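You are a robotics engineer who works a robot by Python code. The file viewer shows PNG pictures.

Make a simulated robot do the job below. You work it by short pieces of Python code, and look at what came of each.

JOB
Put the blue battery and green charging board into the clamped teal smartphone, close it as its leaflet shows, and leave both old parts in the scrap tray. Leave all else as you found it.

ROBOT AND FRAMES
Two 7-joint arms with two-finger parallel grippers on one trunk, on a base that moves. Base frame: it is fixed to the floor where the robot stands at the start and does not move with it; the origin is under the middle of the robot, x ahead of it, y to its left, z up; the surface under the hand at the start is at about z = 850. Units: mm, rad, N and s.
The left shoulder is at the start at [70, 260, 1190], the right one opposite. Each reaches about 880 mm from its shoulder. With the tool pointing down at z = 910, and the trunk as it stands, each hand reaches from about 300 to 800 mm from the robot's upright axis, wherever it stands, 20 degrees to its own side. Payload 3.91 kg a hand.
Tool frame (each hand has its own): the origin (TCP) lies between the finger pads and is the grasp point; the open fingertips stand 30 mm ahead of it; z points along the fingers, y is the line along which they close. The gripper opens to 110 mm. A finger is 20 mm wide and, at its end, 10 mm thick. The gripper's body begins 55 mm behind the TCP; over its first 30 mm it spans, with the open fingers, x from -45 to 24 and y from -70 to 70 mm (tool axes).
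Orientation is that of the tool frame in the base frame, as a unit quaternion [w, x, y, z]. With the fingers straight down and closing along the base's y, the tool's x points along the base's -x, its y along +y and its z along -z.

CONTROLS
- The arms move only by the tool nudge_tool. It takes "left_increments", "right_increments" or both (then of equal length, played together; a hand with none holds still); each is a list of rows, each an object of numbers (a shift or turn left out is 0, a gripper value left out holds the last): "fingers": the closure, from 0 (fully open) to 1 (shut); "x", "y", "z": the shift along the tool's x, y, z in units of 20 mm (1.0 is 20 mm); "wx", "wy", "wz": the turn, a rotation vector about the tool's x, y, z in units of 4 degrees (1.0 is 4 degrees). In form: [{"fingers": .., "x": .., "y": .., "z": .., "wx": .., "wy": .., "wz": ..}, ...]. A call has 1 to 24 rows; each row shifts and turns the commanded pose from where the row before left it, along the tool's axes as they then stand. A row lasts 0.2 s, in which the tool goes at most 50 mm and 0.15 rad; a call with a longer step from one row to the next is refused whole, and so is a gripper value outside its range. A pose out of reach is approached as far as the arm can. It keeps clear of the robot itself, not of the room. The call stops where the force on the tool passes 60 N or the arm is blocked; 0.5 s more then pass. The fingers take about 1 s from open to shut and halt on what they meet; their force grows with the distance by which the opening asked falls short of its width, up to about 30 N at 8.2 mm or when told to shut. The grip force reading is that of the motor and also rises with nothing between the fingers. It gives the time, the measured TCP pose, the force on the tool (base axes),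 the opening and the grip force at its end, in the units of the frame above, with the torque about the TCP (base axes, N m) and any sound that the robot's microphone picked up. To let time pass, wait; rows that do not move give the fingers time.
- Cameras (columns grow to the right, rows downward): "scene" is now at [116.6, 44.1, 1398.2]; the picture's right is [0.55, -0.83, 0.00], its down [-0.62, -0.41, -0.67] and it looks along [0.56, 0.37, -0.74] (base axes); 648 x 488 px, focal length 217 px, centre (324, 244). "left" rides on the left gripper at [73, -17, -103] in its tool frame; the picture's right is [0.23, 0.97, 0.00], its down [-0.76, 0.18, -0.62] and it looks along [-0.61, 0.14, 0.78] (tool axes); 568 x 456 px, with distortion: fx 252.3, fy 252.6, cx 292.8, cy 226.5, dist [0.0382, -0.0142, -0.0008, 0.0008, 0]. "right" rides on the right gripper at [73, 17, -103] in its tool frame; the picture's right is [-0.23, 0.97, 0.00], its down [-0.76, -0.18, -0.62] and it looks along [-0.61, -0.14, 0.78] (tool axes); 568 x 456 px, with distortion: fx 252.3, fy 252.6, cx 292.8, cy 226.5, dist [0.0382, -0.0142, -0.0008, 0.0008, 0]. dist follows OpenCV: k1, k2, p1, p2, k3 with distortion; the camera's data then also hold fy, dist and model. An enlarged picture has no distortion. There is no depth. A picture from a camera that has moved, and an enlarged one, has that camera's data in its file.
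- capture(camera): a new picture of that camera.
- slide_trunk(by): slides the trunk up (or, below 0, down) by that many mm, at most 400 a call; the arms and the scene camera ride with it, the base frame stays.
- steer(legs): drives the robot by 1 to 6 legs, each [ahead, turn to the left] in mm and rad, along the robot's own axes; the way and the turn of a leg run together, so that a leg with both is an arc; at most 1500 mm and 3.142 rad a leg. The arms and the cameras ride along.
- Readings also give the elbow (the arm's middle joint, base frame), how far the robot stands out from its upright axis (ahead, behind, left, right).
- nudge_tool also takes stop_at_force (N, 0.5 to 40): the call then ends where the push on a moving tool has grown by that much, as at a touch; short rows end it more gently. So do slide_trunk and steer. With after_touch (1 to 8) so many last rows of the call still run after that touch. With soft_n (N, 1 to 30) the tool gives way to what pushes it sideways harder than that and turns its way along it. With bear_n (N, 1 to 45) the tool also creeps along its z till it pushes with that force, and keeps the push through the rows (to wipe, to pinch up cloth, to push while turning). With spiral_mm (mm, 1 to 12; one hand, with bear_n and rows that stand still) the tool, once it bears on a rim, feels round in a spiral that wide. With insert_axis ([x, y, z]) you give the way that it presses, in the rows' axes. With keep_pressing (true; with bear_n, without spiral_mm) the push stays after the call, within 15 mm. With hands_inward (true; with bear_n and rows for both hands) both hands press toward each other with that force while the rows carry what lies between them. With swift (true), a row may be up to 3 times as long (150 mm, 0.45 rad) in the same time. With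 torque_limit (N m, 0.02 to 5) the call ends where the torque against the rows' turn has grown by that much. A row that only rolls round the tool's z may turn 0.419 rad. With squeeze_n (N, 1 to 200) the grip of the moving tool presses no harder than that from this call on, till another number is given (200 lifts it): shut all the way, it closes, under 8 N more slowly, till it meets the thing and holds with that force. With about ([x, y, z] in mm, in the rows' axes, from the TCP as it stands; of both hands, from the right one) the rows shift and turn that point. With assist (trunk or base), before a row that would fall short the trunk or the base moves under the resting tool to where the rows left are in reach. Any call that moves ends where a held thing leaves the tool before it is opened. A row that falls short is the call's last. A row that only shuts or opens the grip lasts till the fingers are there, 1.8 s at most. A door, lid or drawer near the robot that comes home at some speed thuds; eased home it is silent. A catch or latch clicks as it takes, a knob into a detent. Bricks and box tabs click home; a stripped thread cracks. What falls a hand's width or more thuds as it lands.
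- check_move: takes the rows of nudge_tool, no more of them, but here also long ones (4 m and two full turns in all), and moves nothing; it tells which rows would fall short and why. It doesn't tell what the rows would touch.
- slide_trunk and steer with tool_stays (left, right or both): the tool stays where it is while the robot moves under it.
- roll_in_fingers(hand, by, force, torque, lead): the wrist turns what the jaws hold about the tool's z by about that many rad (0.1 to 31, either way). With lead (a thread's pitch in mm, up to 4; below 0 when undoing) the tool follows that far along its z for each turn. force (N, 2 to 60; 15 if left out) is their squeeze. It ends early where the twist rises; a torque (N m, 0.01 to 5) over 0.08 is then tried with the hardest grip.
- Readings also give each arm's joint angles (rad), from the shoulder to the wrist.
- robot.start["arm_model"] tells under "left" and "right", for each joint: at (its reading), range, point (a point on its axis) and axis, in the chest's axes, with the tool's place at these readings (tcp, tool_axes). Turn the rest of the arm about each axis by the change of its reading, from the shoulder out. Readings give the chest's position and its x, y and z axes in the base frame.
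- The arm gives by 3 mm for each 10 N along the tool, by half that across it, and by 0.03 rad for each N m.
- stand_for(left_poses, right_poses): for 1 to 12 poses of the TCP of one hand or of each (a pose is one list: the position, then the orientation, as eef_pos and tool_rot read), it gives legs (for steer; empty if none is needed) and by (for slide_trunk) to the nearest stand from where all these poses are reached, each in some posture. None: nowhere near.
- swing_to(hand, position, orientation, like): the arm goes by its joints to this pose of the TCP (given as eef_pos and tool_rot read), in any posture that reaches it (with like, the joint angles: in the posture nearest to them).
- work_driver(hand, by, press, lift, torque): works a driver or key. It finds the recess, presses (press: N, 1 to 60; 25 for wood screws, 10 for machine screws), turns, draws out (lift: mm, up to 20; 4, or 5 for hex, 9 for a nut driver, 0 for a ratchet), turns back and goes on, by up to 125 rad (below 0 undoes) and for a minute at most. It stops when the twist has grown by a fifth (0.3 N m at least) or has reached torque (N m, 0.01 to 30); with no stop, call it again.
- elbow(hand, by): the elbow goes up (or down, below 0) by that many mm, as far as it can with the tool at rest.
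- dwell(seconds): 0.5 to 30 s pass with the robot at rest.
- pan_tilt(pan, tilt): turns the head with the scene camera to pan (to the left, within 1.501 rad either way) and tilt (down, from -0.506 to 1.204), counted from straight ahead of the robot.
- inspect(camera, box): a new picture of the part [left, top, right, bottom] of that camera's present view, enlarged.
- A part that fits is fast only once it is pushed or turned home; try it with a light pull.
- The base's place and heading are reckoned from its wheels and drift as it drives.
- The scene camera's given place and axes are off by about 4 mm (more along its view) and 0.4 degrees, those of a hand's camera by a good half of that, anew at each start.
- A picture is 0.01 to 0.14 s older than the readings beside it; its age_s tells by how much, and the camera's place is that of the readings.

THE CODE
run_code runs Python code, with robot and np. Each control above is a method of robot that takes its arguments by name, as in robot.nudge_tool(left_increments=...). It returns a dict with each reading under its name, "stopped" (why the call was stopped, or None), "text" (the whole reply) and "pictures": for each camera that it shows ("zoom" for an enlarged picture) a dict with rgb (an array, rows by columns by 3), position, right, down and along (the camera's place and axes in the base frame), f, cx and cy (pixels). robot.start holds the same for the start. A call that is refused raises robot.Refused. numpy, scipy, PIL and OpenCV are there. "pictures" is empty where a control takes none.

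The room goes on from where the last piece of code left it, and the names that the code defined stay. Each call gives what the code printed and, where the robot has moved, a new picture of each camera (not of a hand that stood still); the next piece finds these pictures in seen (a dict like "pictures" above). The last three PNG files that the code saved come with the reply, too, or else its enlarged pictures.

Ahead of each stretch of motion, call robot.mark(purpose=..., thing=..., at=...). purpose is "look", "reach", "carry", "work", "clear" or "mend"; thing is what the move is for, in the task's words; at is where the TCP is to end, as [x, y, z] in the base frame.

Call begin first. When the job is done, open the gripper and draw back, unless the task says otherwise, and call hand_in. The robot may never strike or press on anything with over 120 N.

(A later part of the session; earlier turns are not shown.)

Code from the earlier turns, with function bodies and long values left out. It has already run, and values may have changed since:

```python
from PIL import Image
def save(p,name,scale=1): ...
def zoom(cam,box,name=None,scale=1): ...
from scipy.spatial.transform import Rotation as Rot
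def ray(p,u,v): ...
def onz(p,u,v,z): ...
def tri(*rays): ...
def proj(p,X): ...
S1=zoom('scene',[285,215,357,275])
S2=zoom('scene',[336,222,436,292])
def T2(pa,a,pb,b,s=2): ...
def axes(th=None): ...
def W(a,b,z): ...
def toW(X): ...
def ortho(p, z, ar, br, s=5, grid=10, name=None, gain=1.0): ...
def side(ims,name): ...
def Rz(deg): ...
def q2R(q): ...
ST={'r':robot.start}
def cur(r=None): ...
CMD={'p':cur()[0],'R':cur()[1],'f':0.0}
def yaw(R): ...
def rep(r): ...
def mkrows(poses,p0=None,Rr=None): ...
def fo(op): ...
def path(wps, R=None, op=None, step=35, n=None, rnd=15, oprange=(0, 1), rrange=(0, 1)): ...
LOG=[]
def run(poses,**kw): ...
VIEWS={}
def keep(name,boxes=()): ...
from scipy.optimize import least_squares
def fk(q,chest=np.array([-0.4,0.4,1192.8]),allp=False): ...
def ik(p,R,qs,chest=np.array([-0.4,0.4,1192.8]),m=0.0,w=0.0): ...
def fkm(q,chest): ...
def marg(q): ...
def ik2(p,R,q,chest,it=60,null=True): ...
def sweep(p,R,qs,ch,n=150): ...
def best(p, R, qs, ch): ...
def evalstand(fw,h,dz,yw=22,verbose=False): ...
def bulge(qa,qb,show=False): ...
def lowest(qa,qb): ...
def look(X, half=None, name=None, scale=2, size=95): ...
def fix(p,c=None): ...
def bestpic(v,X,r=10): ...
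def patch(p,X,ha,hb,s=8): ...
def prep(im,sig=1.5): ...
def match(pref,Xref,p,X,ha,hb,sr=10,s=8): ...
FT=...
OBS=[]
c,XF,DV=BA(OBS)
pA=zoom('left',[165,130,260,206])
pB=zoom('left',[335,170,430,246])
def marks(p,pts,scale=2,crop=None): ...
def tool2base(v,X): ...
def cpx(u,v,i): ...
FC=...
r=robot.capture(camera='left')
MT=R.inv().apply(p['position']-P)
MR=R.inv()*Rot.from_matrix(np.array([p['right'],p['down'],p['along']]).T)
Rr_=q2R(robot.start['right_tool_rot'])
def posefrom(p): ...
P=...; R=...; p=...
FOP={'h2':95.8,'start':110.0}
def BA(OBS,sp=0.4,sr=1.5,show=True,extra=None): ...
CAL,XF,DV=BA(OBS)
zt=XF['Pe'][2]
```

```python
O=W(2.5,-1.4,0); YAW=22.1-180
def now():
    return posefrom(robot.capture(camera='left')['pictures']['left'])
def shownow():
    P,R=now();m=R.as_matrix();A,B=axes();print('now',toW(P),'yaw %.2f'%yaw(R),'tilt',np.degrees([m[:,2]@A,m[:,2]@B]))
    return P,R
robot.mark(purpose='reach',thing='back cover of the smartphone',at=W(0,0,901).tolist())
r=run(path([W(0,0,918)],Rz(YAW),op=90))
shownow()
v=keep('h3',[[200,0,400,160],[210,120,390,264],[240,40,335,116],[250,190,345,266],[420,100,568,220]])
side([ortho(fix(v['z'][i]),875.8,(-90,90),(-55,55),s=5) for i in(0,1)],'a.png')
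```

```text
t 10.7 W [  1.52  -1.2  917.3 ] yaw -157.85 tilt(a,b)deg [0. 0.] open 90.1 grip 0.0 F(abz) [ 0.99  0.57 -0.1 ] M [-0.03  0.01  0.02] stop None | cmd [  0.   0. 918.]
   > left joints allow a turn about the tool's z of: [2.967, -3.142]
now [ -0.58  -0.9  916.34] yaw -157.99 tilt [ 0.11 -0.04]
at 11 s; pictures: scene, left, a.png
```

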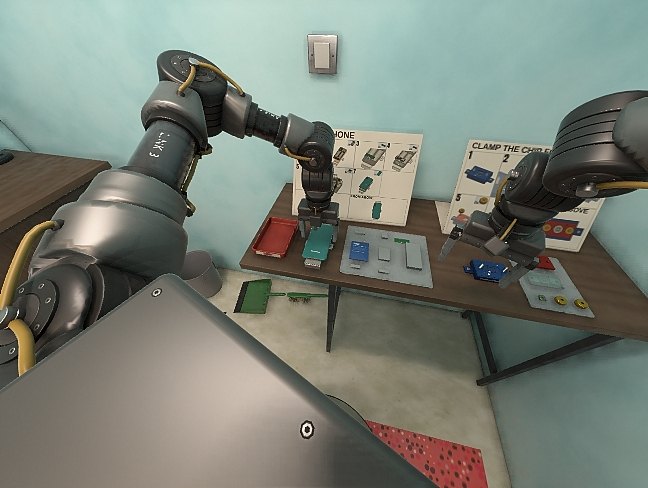

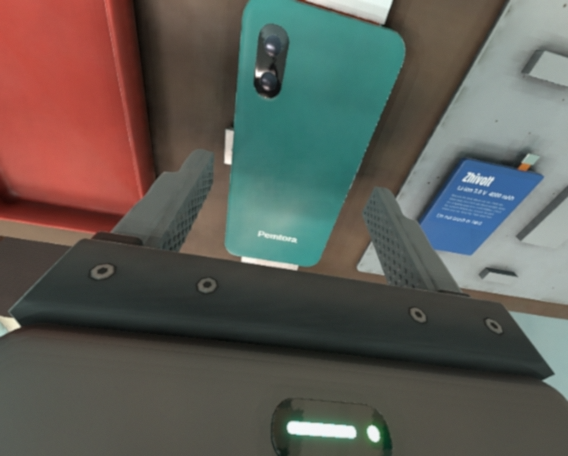

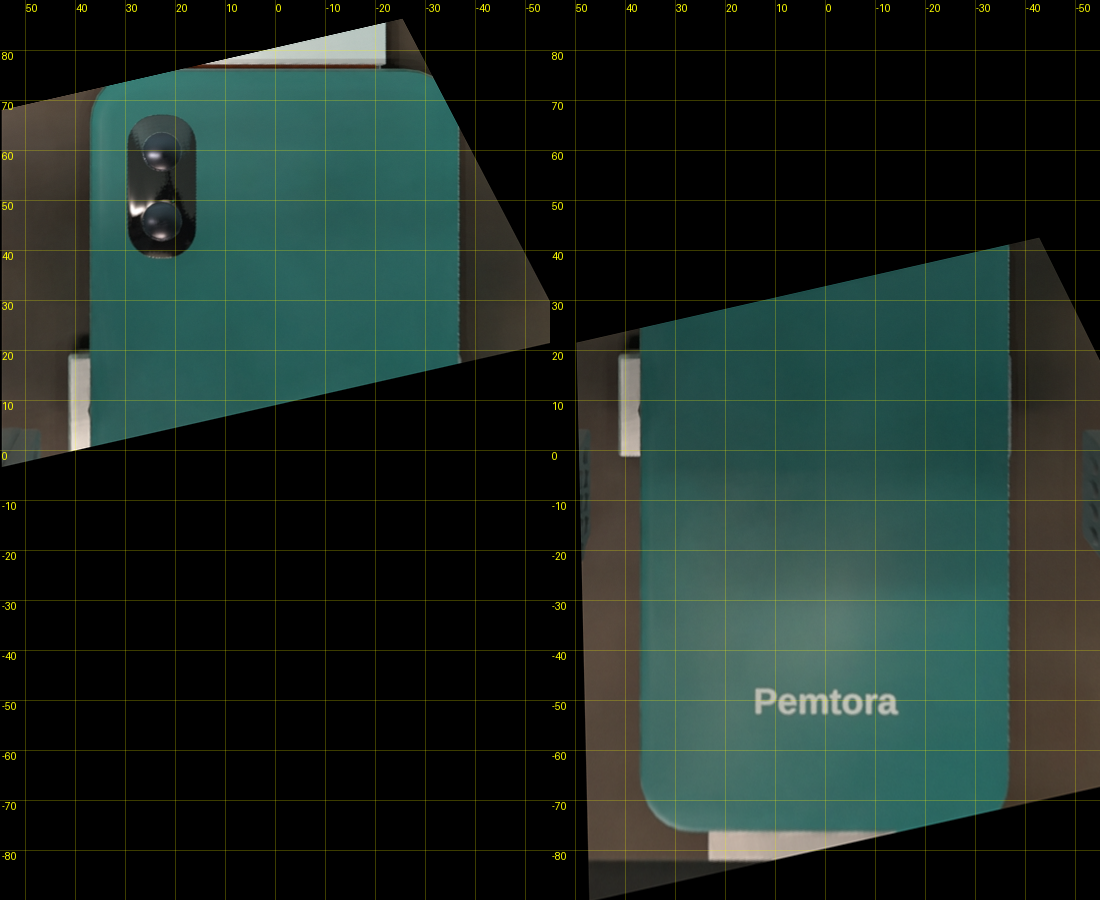

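```python
def sync():
    CMD['p'],CMD['R']=now()
def grip(op,n=1,**kw):
    return run([(CMD['p'],CMD['R'],fo(op))]*n,**kw)
sync()
r=run(path([W(0.3,0,901)],Rz(YAW),op=82,n=3),stop_at_force=8)
shownow()
if not r['stopped']:
    r=grip(60); shownow()
    v=keep('cover_grip',[[190,120,285,196],[320,150,415,226],[240,200,335,276]])
    side([Image.fromarray(z['rgb']) for z in v['z'][:2]],'a.png')
    zoom('scene',[295,215,343,251],'b.png',2)
```

```text
t 11.8 W [  1.52   0.41 901.4 ] yaw -157.85 tilt(a,b)deg [0. 0.] open 82.1 grip 0.1 F(abz) [-0.09  0.58 -1.2 ] M [0.03 0.02 0.01] stop None | cmd [  0.3  -0.  901. ]
   > left joints allow a turn about the tool's z of: [2.967, -3.142]
now [  0.29  -0.88 900.74] yaw -158.03 tilt [0.09 0.03]
t 12.3 W [  1.45   0.23 900.5 ] yaw -157.99 tilt(a,b)deg [ 0.09 -0.13] open 74.5 grip 30.0 F(abz) [-1.09 -2.69 -0.4 ] M [-0.04  0.01 -0.04] stop None | cmd [  0.3  -0.  901. ]
   > left joints allow a turn about the tool's z of: [2.967, -3.142]
now [  0.38  -1.67 900.57] yaw -158.07 tilt [ 0.1  -0.12]
at 12 s; pictures: scene, left, a.png, b.png
```

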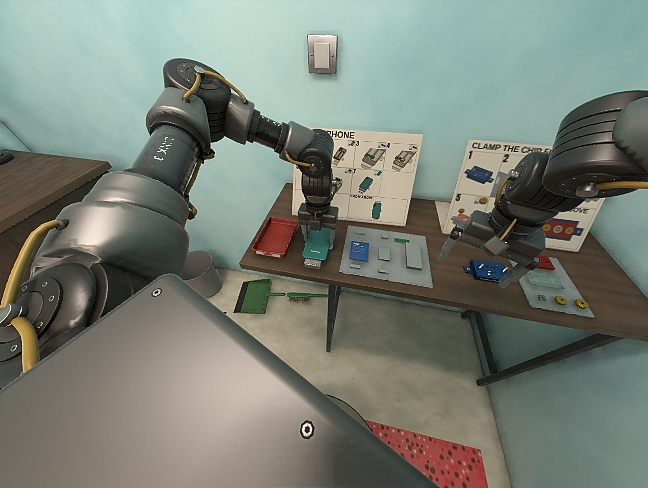

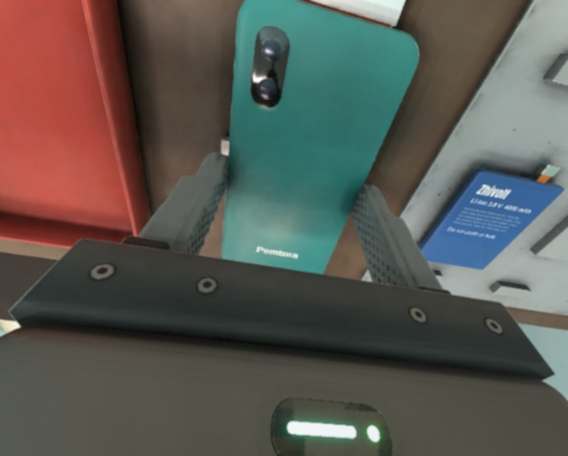

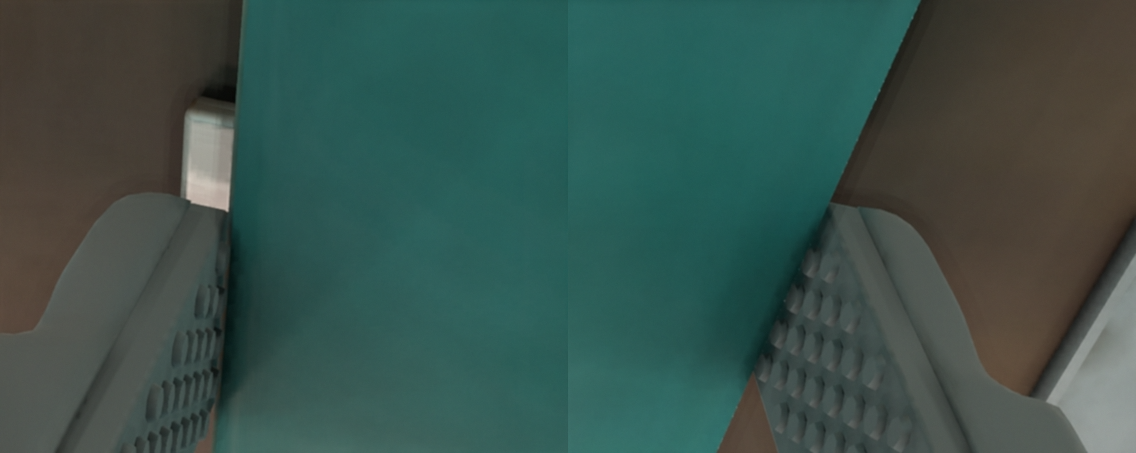

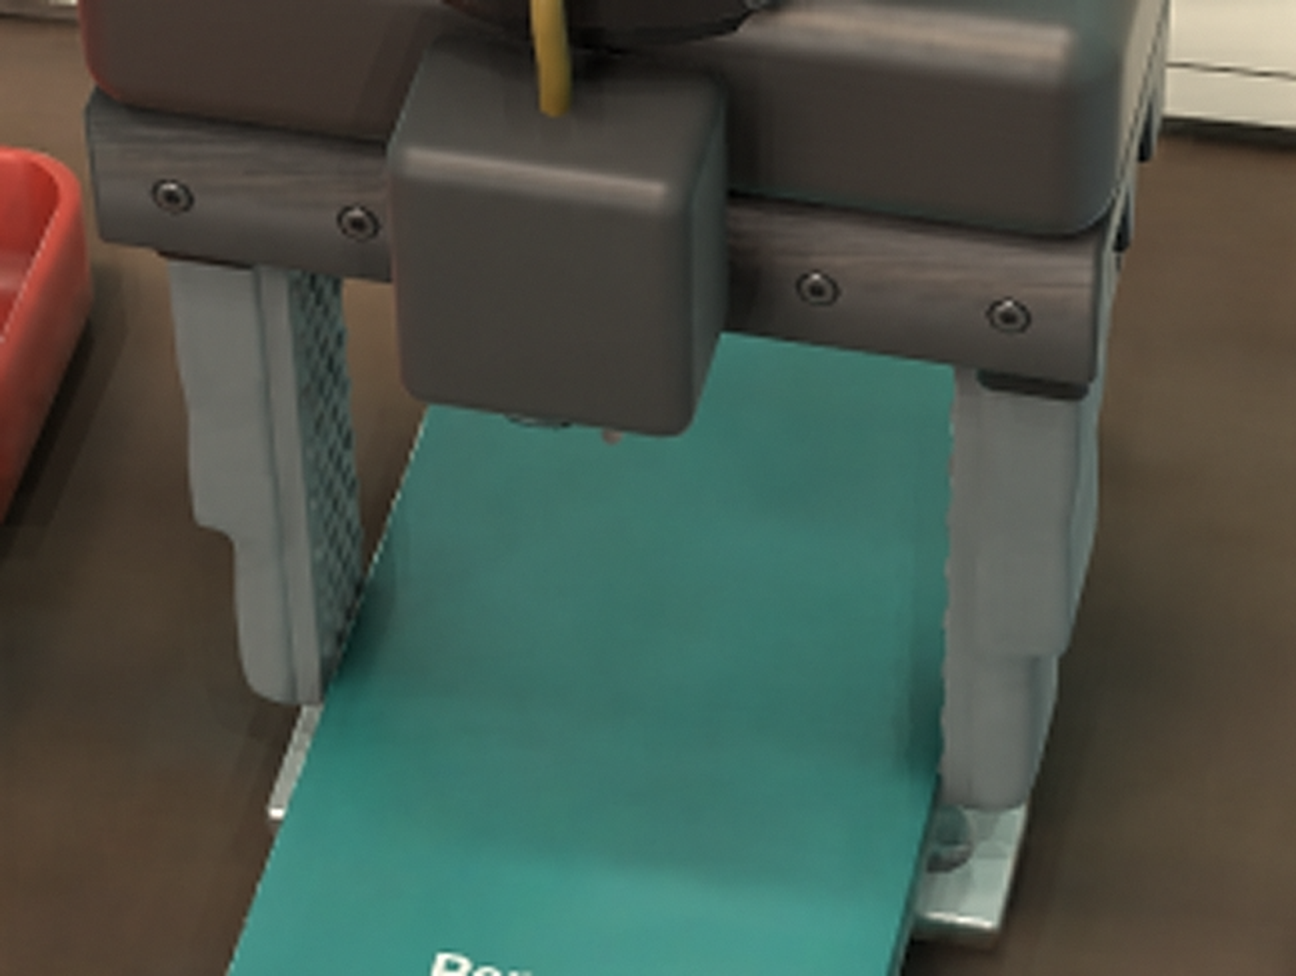

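```python
for r in LOG:
    if 'left' in r['pictures']:
        print(r['time'],toW(r['left_eef_pos']),toW(posefrom(r['pictures']['left'])[0]),'fk',toW(fkm(np.array(r['left_joint angles']),np.array(r['chest position']))[0]),r['chest position'],r['robot x, y, heading'])
    else: print(r['time'],toW(r['left_eef_pos']),'fk',toW(fkm(np.array(r['left_joint angles']),np.array(r['chest position']))[0]),r['chest position'],r['robot x, y, heading'],list(r['pictures']))
shownow()
v=keep('cover_grip',[[230,200,325,276],[440,150,568,252],[225,20,330,110]])
for vn in ('h3','cover_grip'):
  for k in ('Pe','ra','zh','mah','do'):
    X,ha,hb=FT[k];pr=fix(bestpic(VIEWS['h1'],XF[k],max(ha,hb)),CAL+DV['h1']);p=bestpic(VIEWS[vn],XF[k],max(ha,hb))
    Y,sc=match(pr,XF[k],fix(p),XF[k],ha,hb,sr=5);print(vn,k,toW(Y)-toW(XF[k]),'%.2f'%sc,p['f'])
```

```text
1.6 [ -0.65   7.02 950.  ] fk [ -1.04   8.09 951.17] [-0.4, 0.4, 1192.8] [0.9, 0.9, -0.001] []
4.0 [-121.73   99.03 1175.3 ] fk [-122.49   99.01 1175.3 ] [0.6, -0.2, 1189.6] [0.9, 0.9, -0.001] []
10.7 [  1.52  -1.2  917.3 ] fk [  0.53  -1.25 917.71] [0.5, -0.3, 1189.9] [0.9, 0.9, -0.001] []
11.8 [  1.52   0.41 901.4 ] fk [  0.75   0.35 901.9 ] [0.5, -0.2, 1189.9] [0.9, 0.9, -0.001] []
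12.3 [  1.45   0.23 900.5 ] fk [  1.4   -1.   902.01] [0.5, -0.6, 1189.9] [0.9, 0.9, -0.001] []
now [  0.38  -1.67 900.57] yaw -158.07 tilt [ 0.1  -0.12]
h3 Pe [-0.83 -0.13  0.  ] 0.99 1506.2
h3 ra [-0.92 -0.06  0.  ] 0.99 1506.2
h3 zh [-1.56 -0.02  0.  ] 0.99 968.5
h3 mah [-1.65 -0.11  0.  ] 0.99 968.5
h3 do [-1.49 -0.06  0.  ] 0.71 252.3
cover_grip Pe [-0.17 -1.59  0.  ] 0.99 1507.9
cover_grip ra [-0.26 -1.51  0.  ] 1.00 1507.9
cover_grip zh [-0.91 -1.31  0.  ] 0.99 1137.4
cover_grip mah [-0.98 -1.38  0.  ] 0.99 1137.4
cover_grip do [-0.84 -1.43  0.  ] 0.73 252.3
at 12 s; pictures: 078_zoom.png, 079_zoom.png, 080_zoom.png
```

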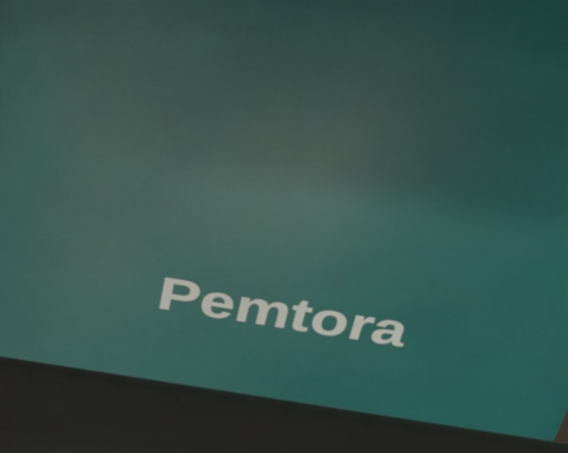

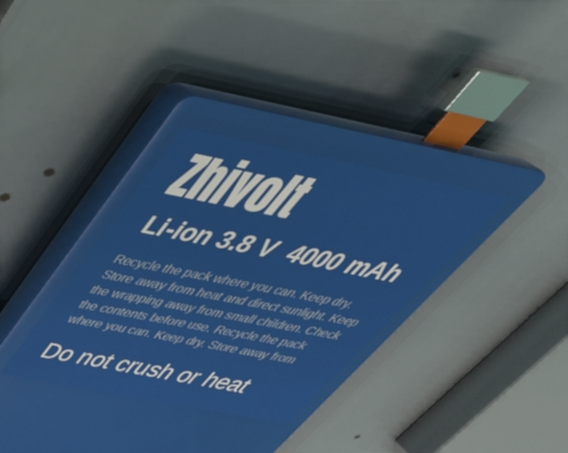

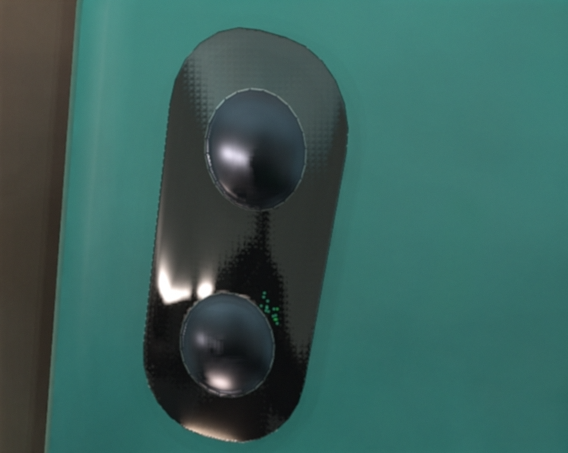

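```python
COVER_CMD=CMD['p'].copy()
robot.mark(purpose='work',thing='back cover of the smartphone',at=(CMD['p']+[0,0,24]).tolist())
r=run(path([CMD['p']+[0,0,24]],n=6),stop_at_force=32)
shownow()
zoom('scene',[290,215,350,270],'b.png',2)
```

```text
t 13.9 W [  0.51   0.83 927.4 ] yaw -157.85 tilt(a,b)deg [0.25 0.07] open 74.5 grip 30.6 F(abz) [ 0.3  0.2 -0.3] M [ 0.   -0.02  0.  ] stop None | cmd [  0.3  -0.  925. ]
   > left joints allow a turn about the tool's z of: [2.967, -3.142]
   > heard: pop
now [  0.51   0.53 925.48] yaw -158.08 tilt [ 0.09 -0.12]
at 14 s; pictures: scene, left, b.png
```

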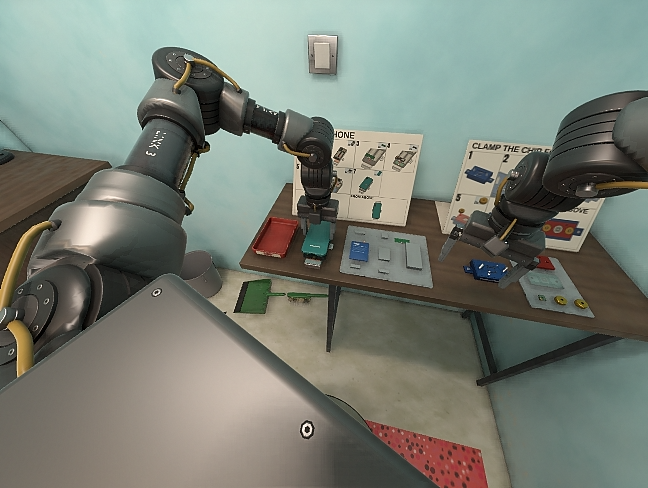

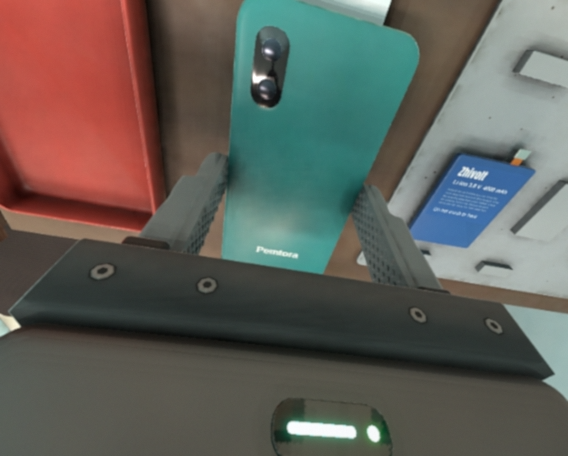

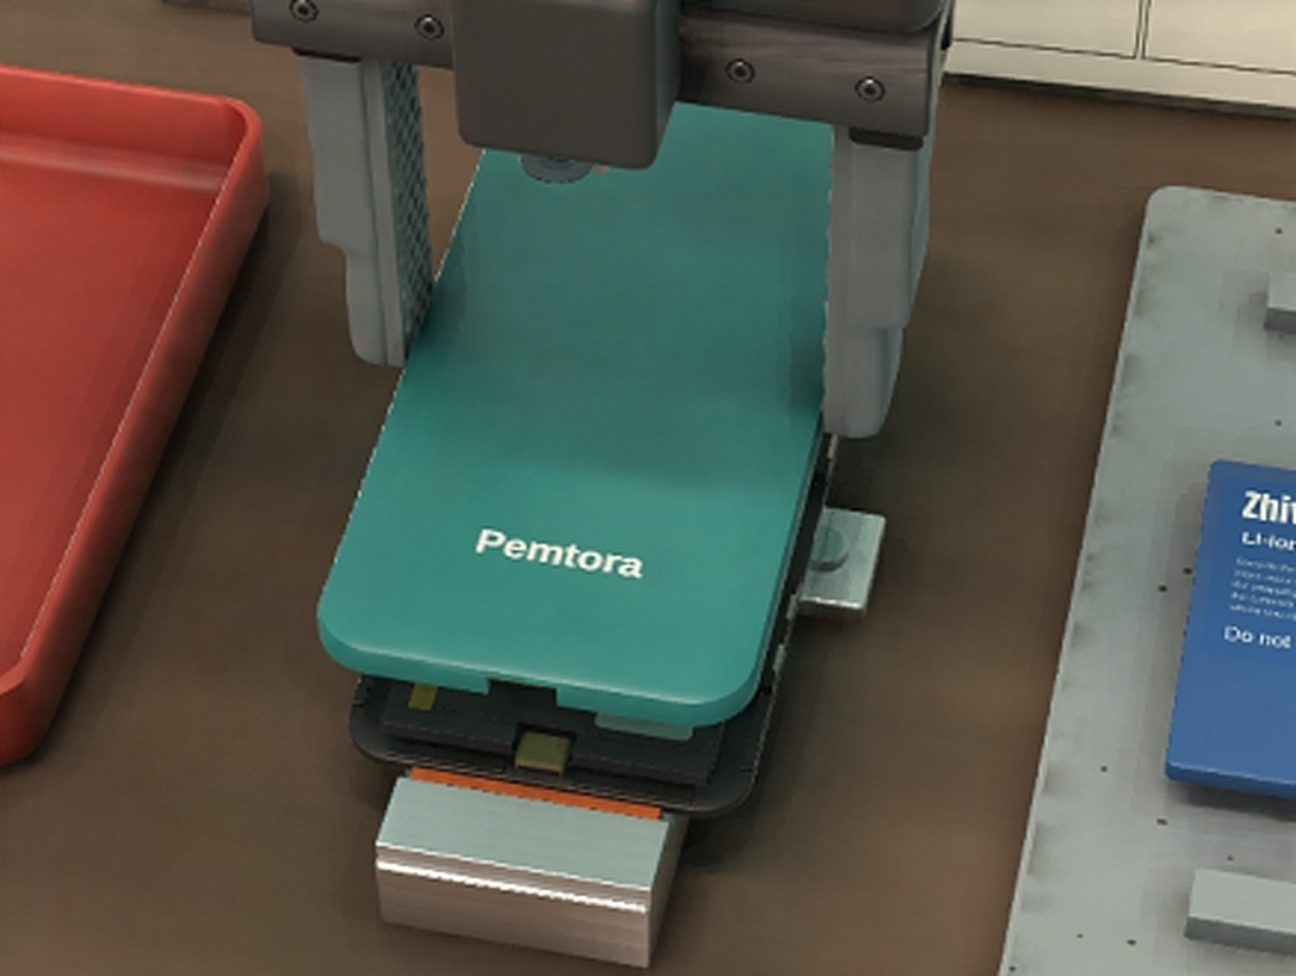

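```python
def refpic(k):
    X,ha,hb=FT[k];return fix(bestpic(VIEWS['h1'],XF[k],max(ha,hb)),CAL+DV['h1'])
def fitcam(obs,sp,sr,c0=np.zeros(6),sig=0.15):
    def res(c):
        out=[]
        for p,uv,X in obs:
            o,d=ray(fix(p,c),*uv);e=X-o;out+=list((e-d*(e@d))/sig)
        return np.r_[out,(c-c0)[:3]/sp,(c-c0)[3:]/sr]
    s=least_squares(res,c0,loss='soft_l1',f_scale=2);return s.x,np.sqrt(np.mean(s.fun[:-6]**2))*sig
obs=[]
for k in XF:
    p=S1 if k in('Pe','ra','bump') else S2;X,ha,hb=FT[k]
    Y,sc=match(refpic(k),XF[k],p,XF[k],ha,hb,sr=12);print(k,toW(Y)-toW(XF[k]),'%.2f'%sc)
    if sc>0.6: obs.append((p,proj(p,Y),XF[k]))
CS,e=fitcam(obs,4,7,sig=0.3);print(CS,e)
S3=zoom('scene',[370,225,436,275])
ims=[ortho(fix(S2,CS),853,(-110,115),(-360,-70),s=4)]
ims[0].save('a.png')
ortho(fix(VIEWS['h2']['full'],CAL+DV['h2']),853,(-110,115),(-360,-70),s=4,name='b.png')
ortho(fix(VIEWS['h2']['z'][3],CAL+DV['h2']),853,(-110,115),(-360,-70),s=4,name='c.png')
```

```text
Pe [0.65 3.03 0.  ] 0.96
bump [1.6  2.38 0.  ] 0.59
do [-0.01  1.37  0.  ] 0.91
heat [-0.15  1.19  0.  ] 0.87
mah [-0.02  1.    0.  ] 0.88
ra [0.52 2.86 0.  ] 0.95
specks [0.06 1.39 0.  ] 0.94
zh [0.17 1.14 0.  ] 0.94
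[ 2.45  1.05  6.86  0.17 -0.37 -5.69] 0.04990388210991004
at 14 s; pictures: a.png, b.png, c.png
```

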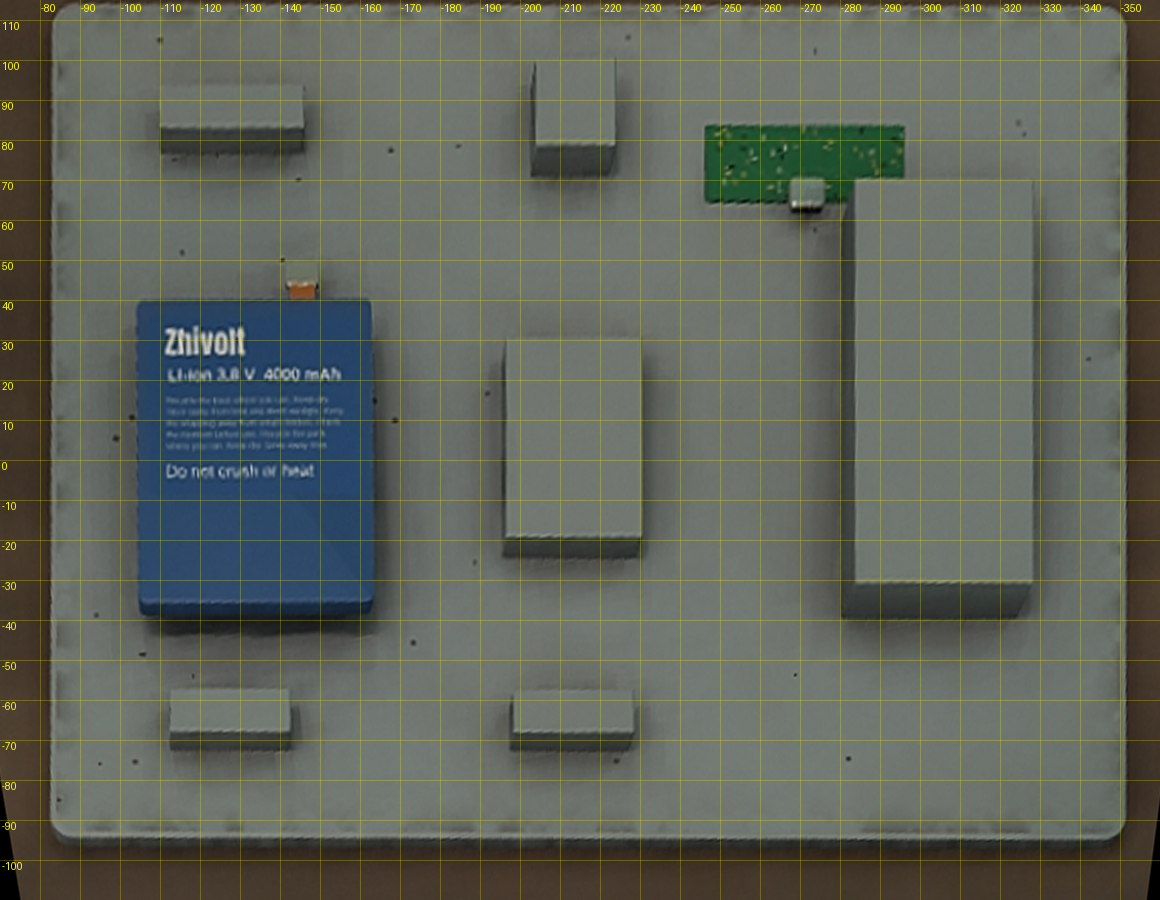

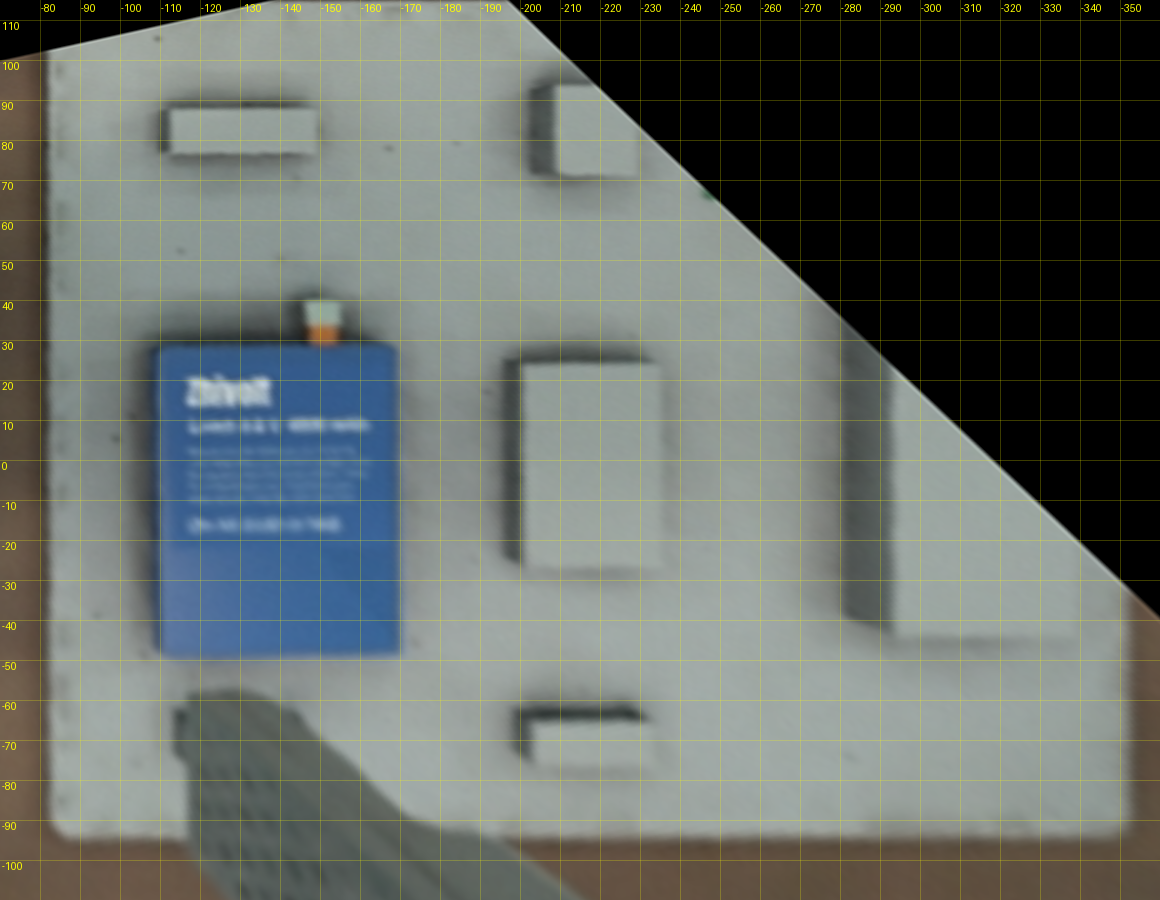

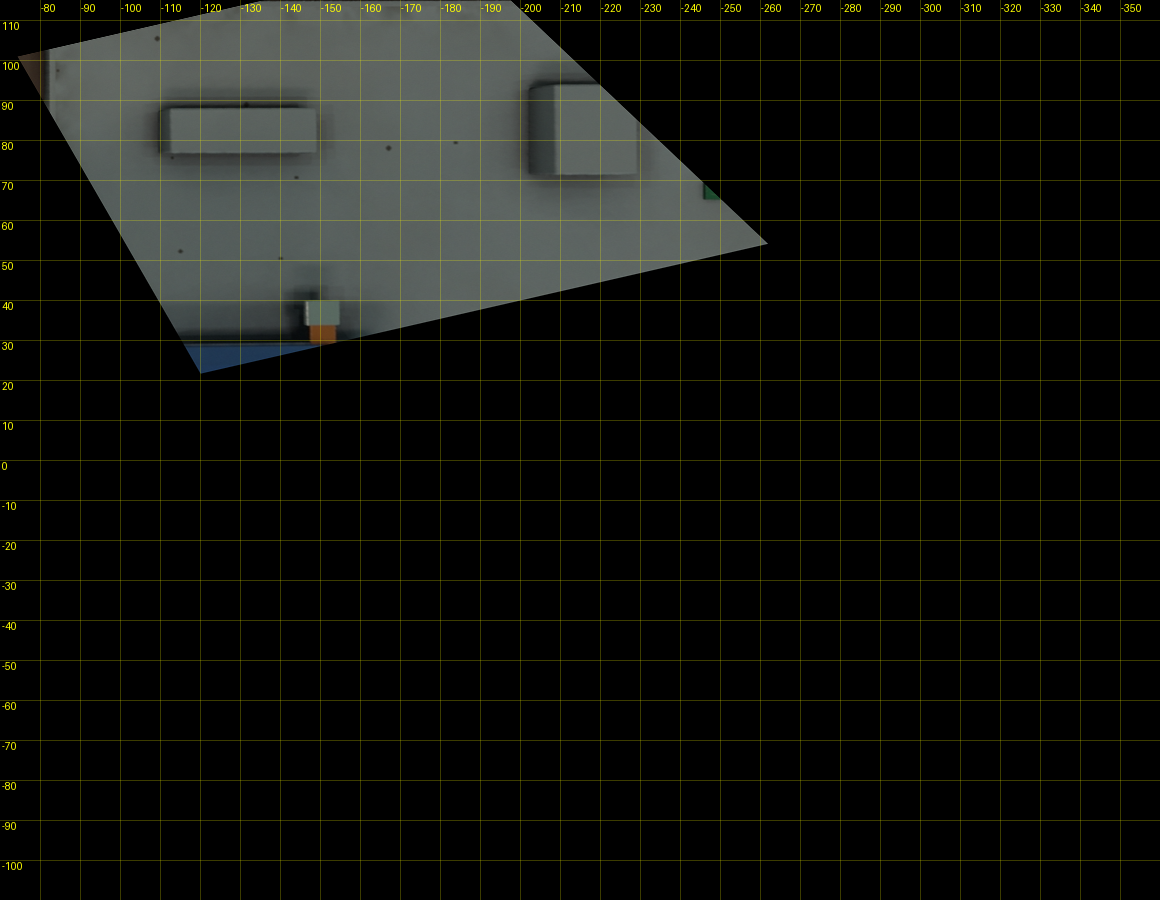

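```python
ps=path([W(-14,-302,912)],step=45)
print(len(ps),robot.check_move(left_increments=mkrows(ps))['text'])
ps2=ps+[(W(-14,-302,889),CMD['R'],None)]
print(robot.check_move(left_increments=mkrows(ps2))['text'])
for nm,pts in (('board',[W(76,-271,920),W(76,-271,882)]),('near',[W(-65,0,925),W(-65,0,895),W(-65,0,925),W(-67,-213,920),W(-67,-213,885)]),('tray',[W(0,115,930),W(0,115,885)])):
    print(nm,robot.check_move(left_increments=mkrows([(p,CMD['R'],None) for p in pts]))['text'])
print(toW(ST['r']['right_eef_pos']))
```

```text
10 every row is in reach
every row is in reach
board every row is in reach
near every row is in reach
tray every row is in reach
[-140.21 -368.03 1035.9 ]
at 14 s; pictures: scene
```

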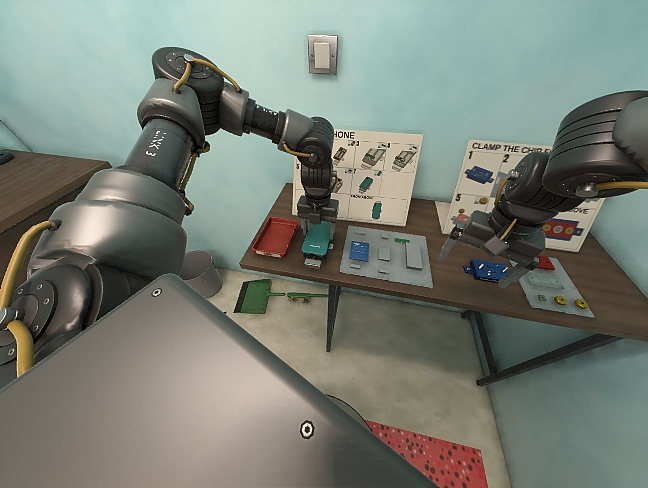

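```python
robot.mark(purpose='carry',thing='back cover of the smartphone',at=W(-14,-302,890).tolist())
r=run(path([W(-12,-270,925),W(-14,-302,905)],step=45,rnd=25))
shownow();print(r['left_joint angles'])
v=keep('cover_hover',[[150,0,340,120],[300,0,490,120]])
side([ortho(fix(v['full']),853.5,(20,115),(-350,-220),s=5),ortho(fix(v['full']),880,(20,115),(-350,-220),s=5)],'a.png')
zoom('scene',[280,215,352,275],'b.png',2)
zoom('scene',[375,215,447,275],'c.png',2)
```

```text
t 16.4 W [ -12.88 -302.2   906.3 ] yaw -157.99 tilt(a,b)deg [0.25 0.07] open 74.5 grip 30.2 F(abz) [0.63 0.5  0.  ] M [-0.01  0.02  0.01] stop None | cmd [ -14. -302.  905.]
   > left joints allow a turn about the tool's z of: [0.698, -3.142]
now [ -13.68 -302.96  903.6 ] yaw -158.00 tilt [0.13 0.01]
[1.749, -0.106, -2.133, 1.03, -1.145, 0.442, -0.003]
at 16 s; pictures: scene, left, a.png, b.png, c.png
```

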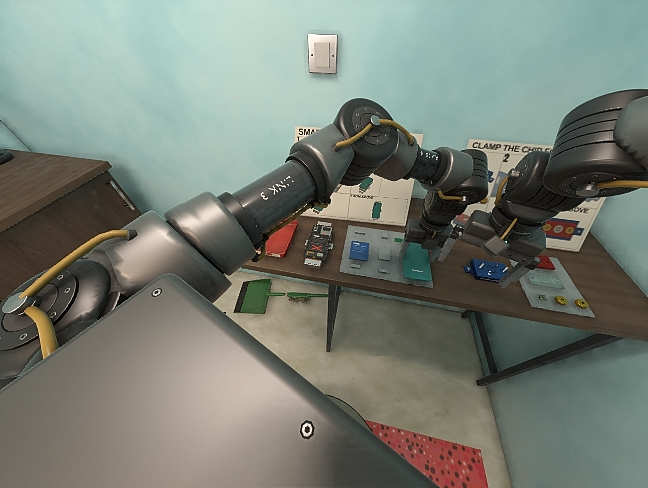

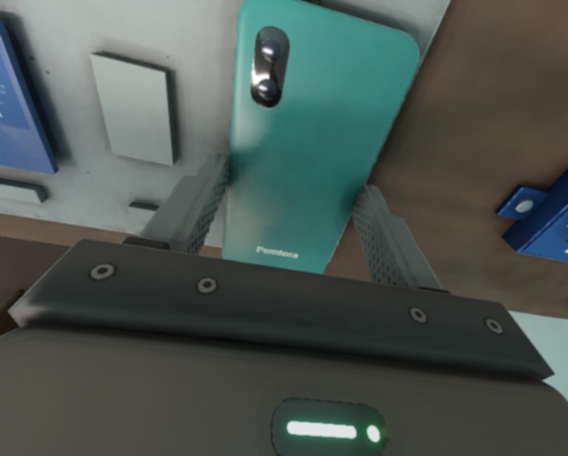

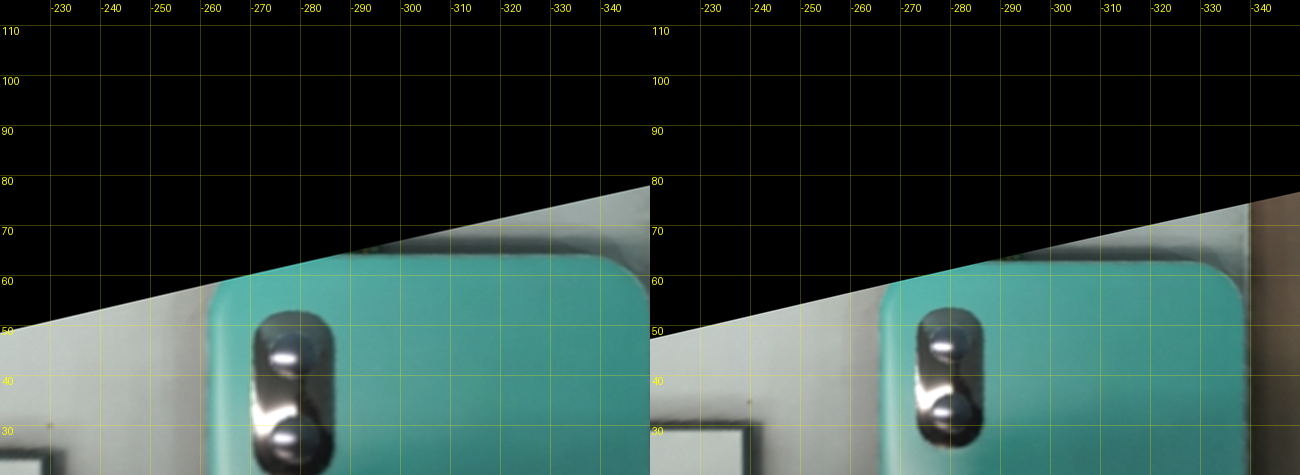

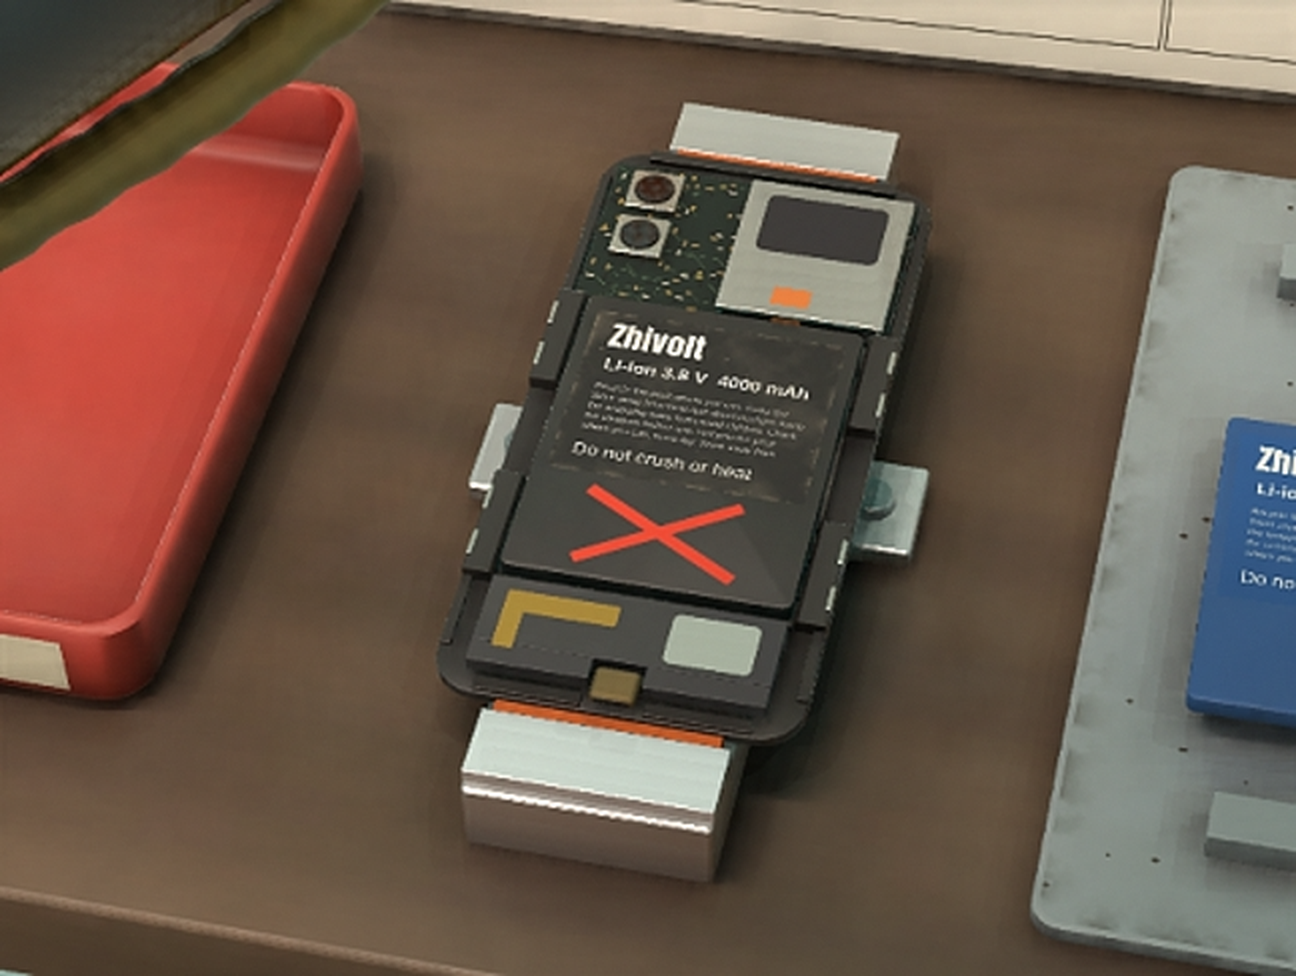

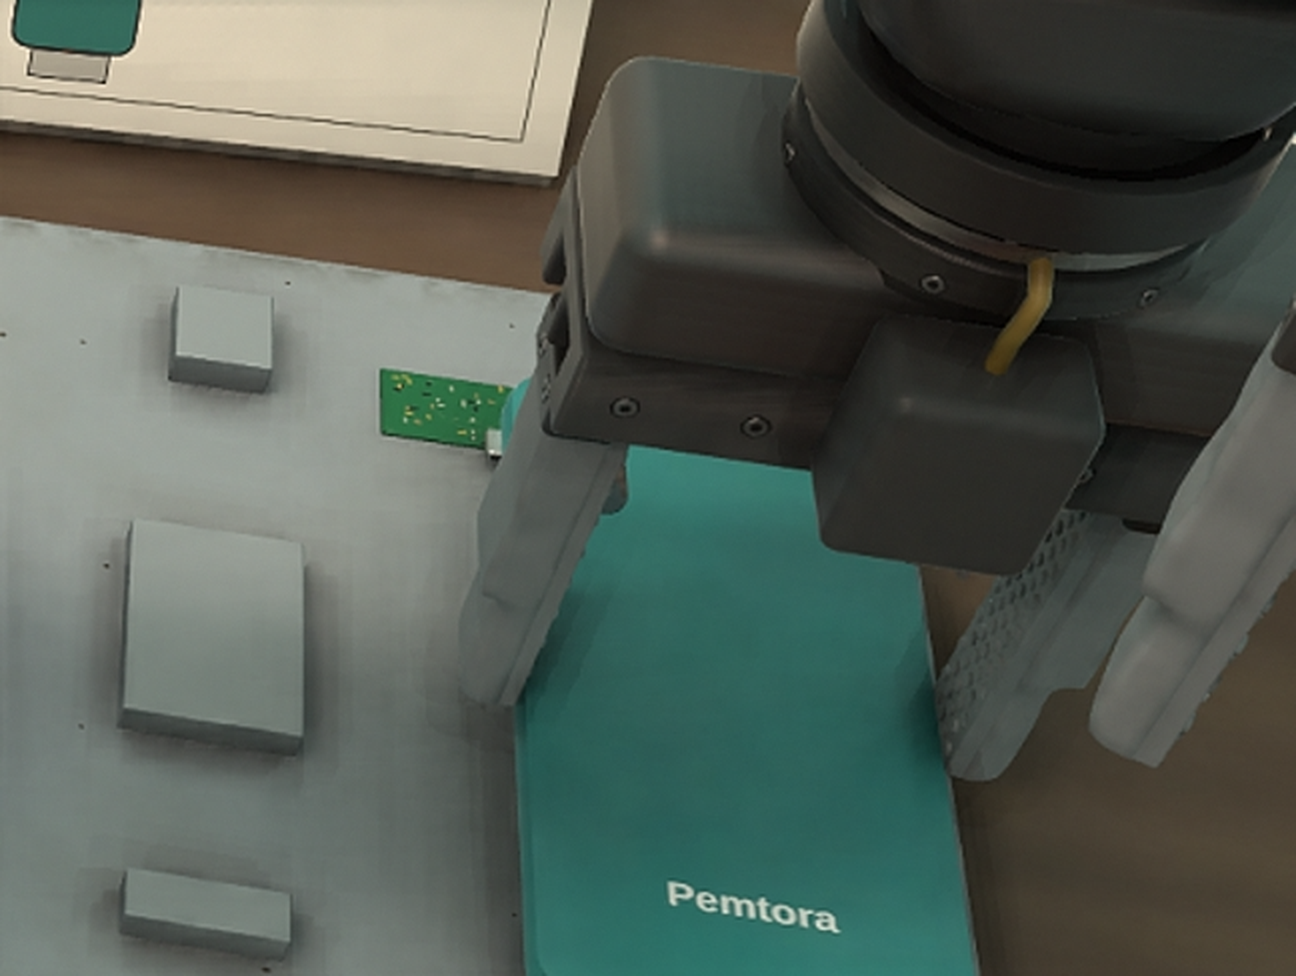

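```python
S4=zoom('scene',[295,218,343,254]);S5=zoom('scene',[292,240,340,276])
robot.mark(purpose='carry',thing='back cover of the smartphone',at=W(-14,-309,890).tolist())
ps=[(W(-14,-306,901),CMD['R'],None),(W(-14,-309,897),CMD['R'],None)]+[(W(-14,-309,z),CMD['R'],None) for z in (894.5,892.5,891,890,889,888,887)]
print(robot.check_move(left_increments=mkrows(ps))['text'])
r=run(ps,stop_at_force=3)
shownow()
v=keep('cover_set',[[230,200,325,276],[225,20,330,110],[70,40,200,175]])
side([ortho(fix(S4,CS),873,(-85,85),(-45,45),s=6),ortho(fix(S5,CS),873,(-85,85),(-45,45),s=6)],'a.png')
zoom('scene',[390,235,450,290],'c.png',2)
```

```text
every row is in reach
t 18.6 W [ -12.44 -306.7   893.2 ] yaw -157.85 tilt(a,b)deg [ 0.11 -0.02] open 74.5 grip 30.2 F(abz) [-0.52 -0.22  1.2 ] M [-0.01  0.02  0.03] stop stopped in row 9 (left hand): the force on the tool changed by as much as was asked; the commanded pose now lies on the row's line, as far along as the tool got | cmd [ -12.44 -306.7   893.2 ]
   > left joints allow a turn about the tool's z of: [0.349, -3.142]
   > stopped in row 9 (left hand): the force on the tool changed by as much as was asked; the commanded pose now lies on the row's line, as far along as the tool got
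now [ -13.68 -308.18  891.23] yaw -157.99 tilt [ 0.03 -0.03]
at 19 s; pictures: scene, left, a.png, c.png
```

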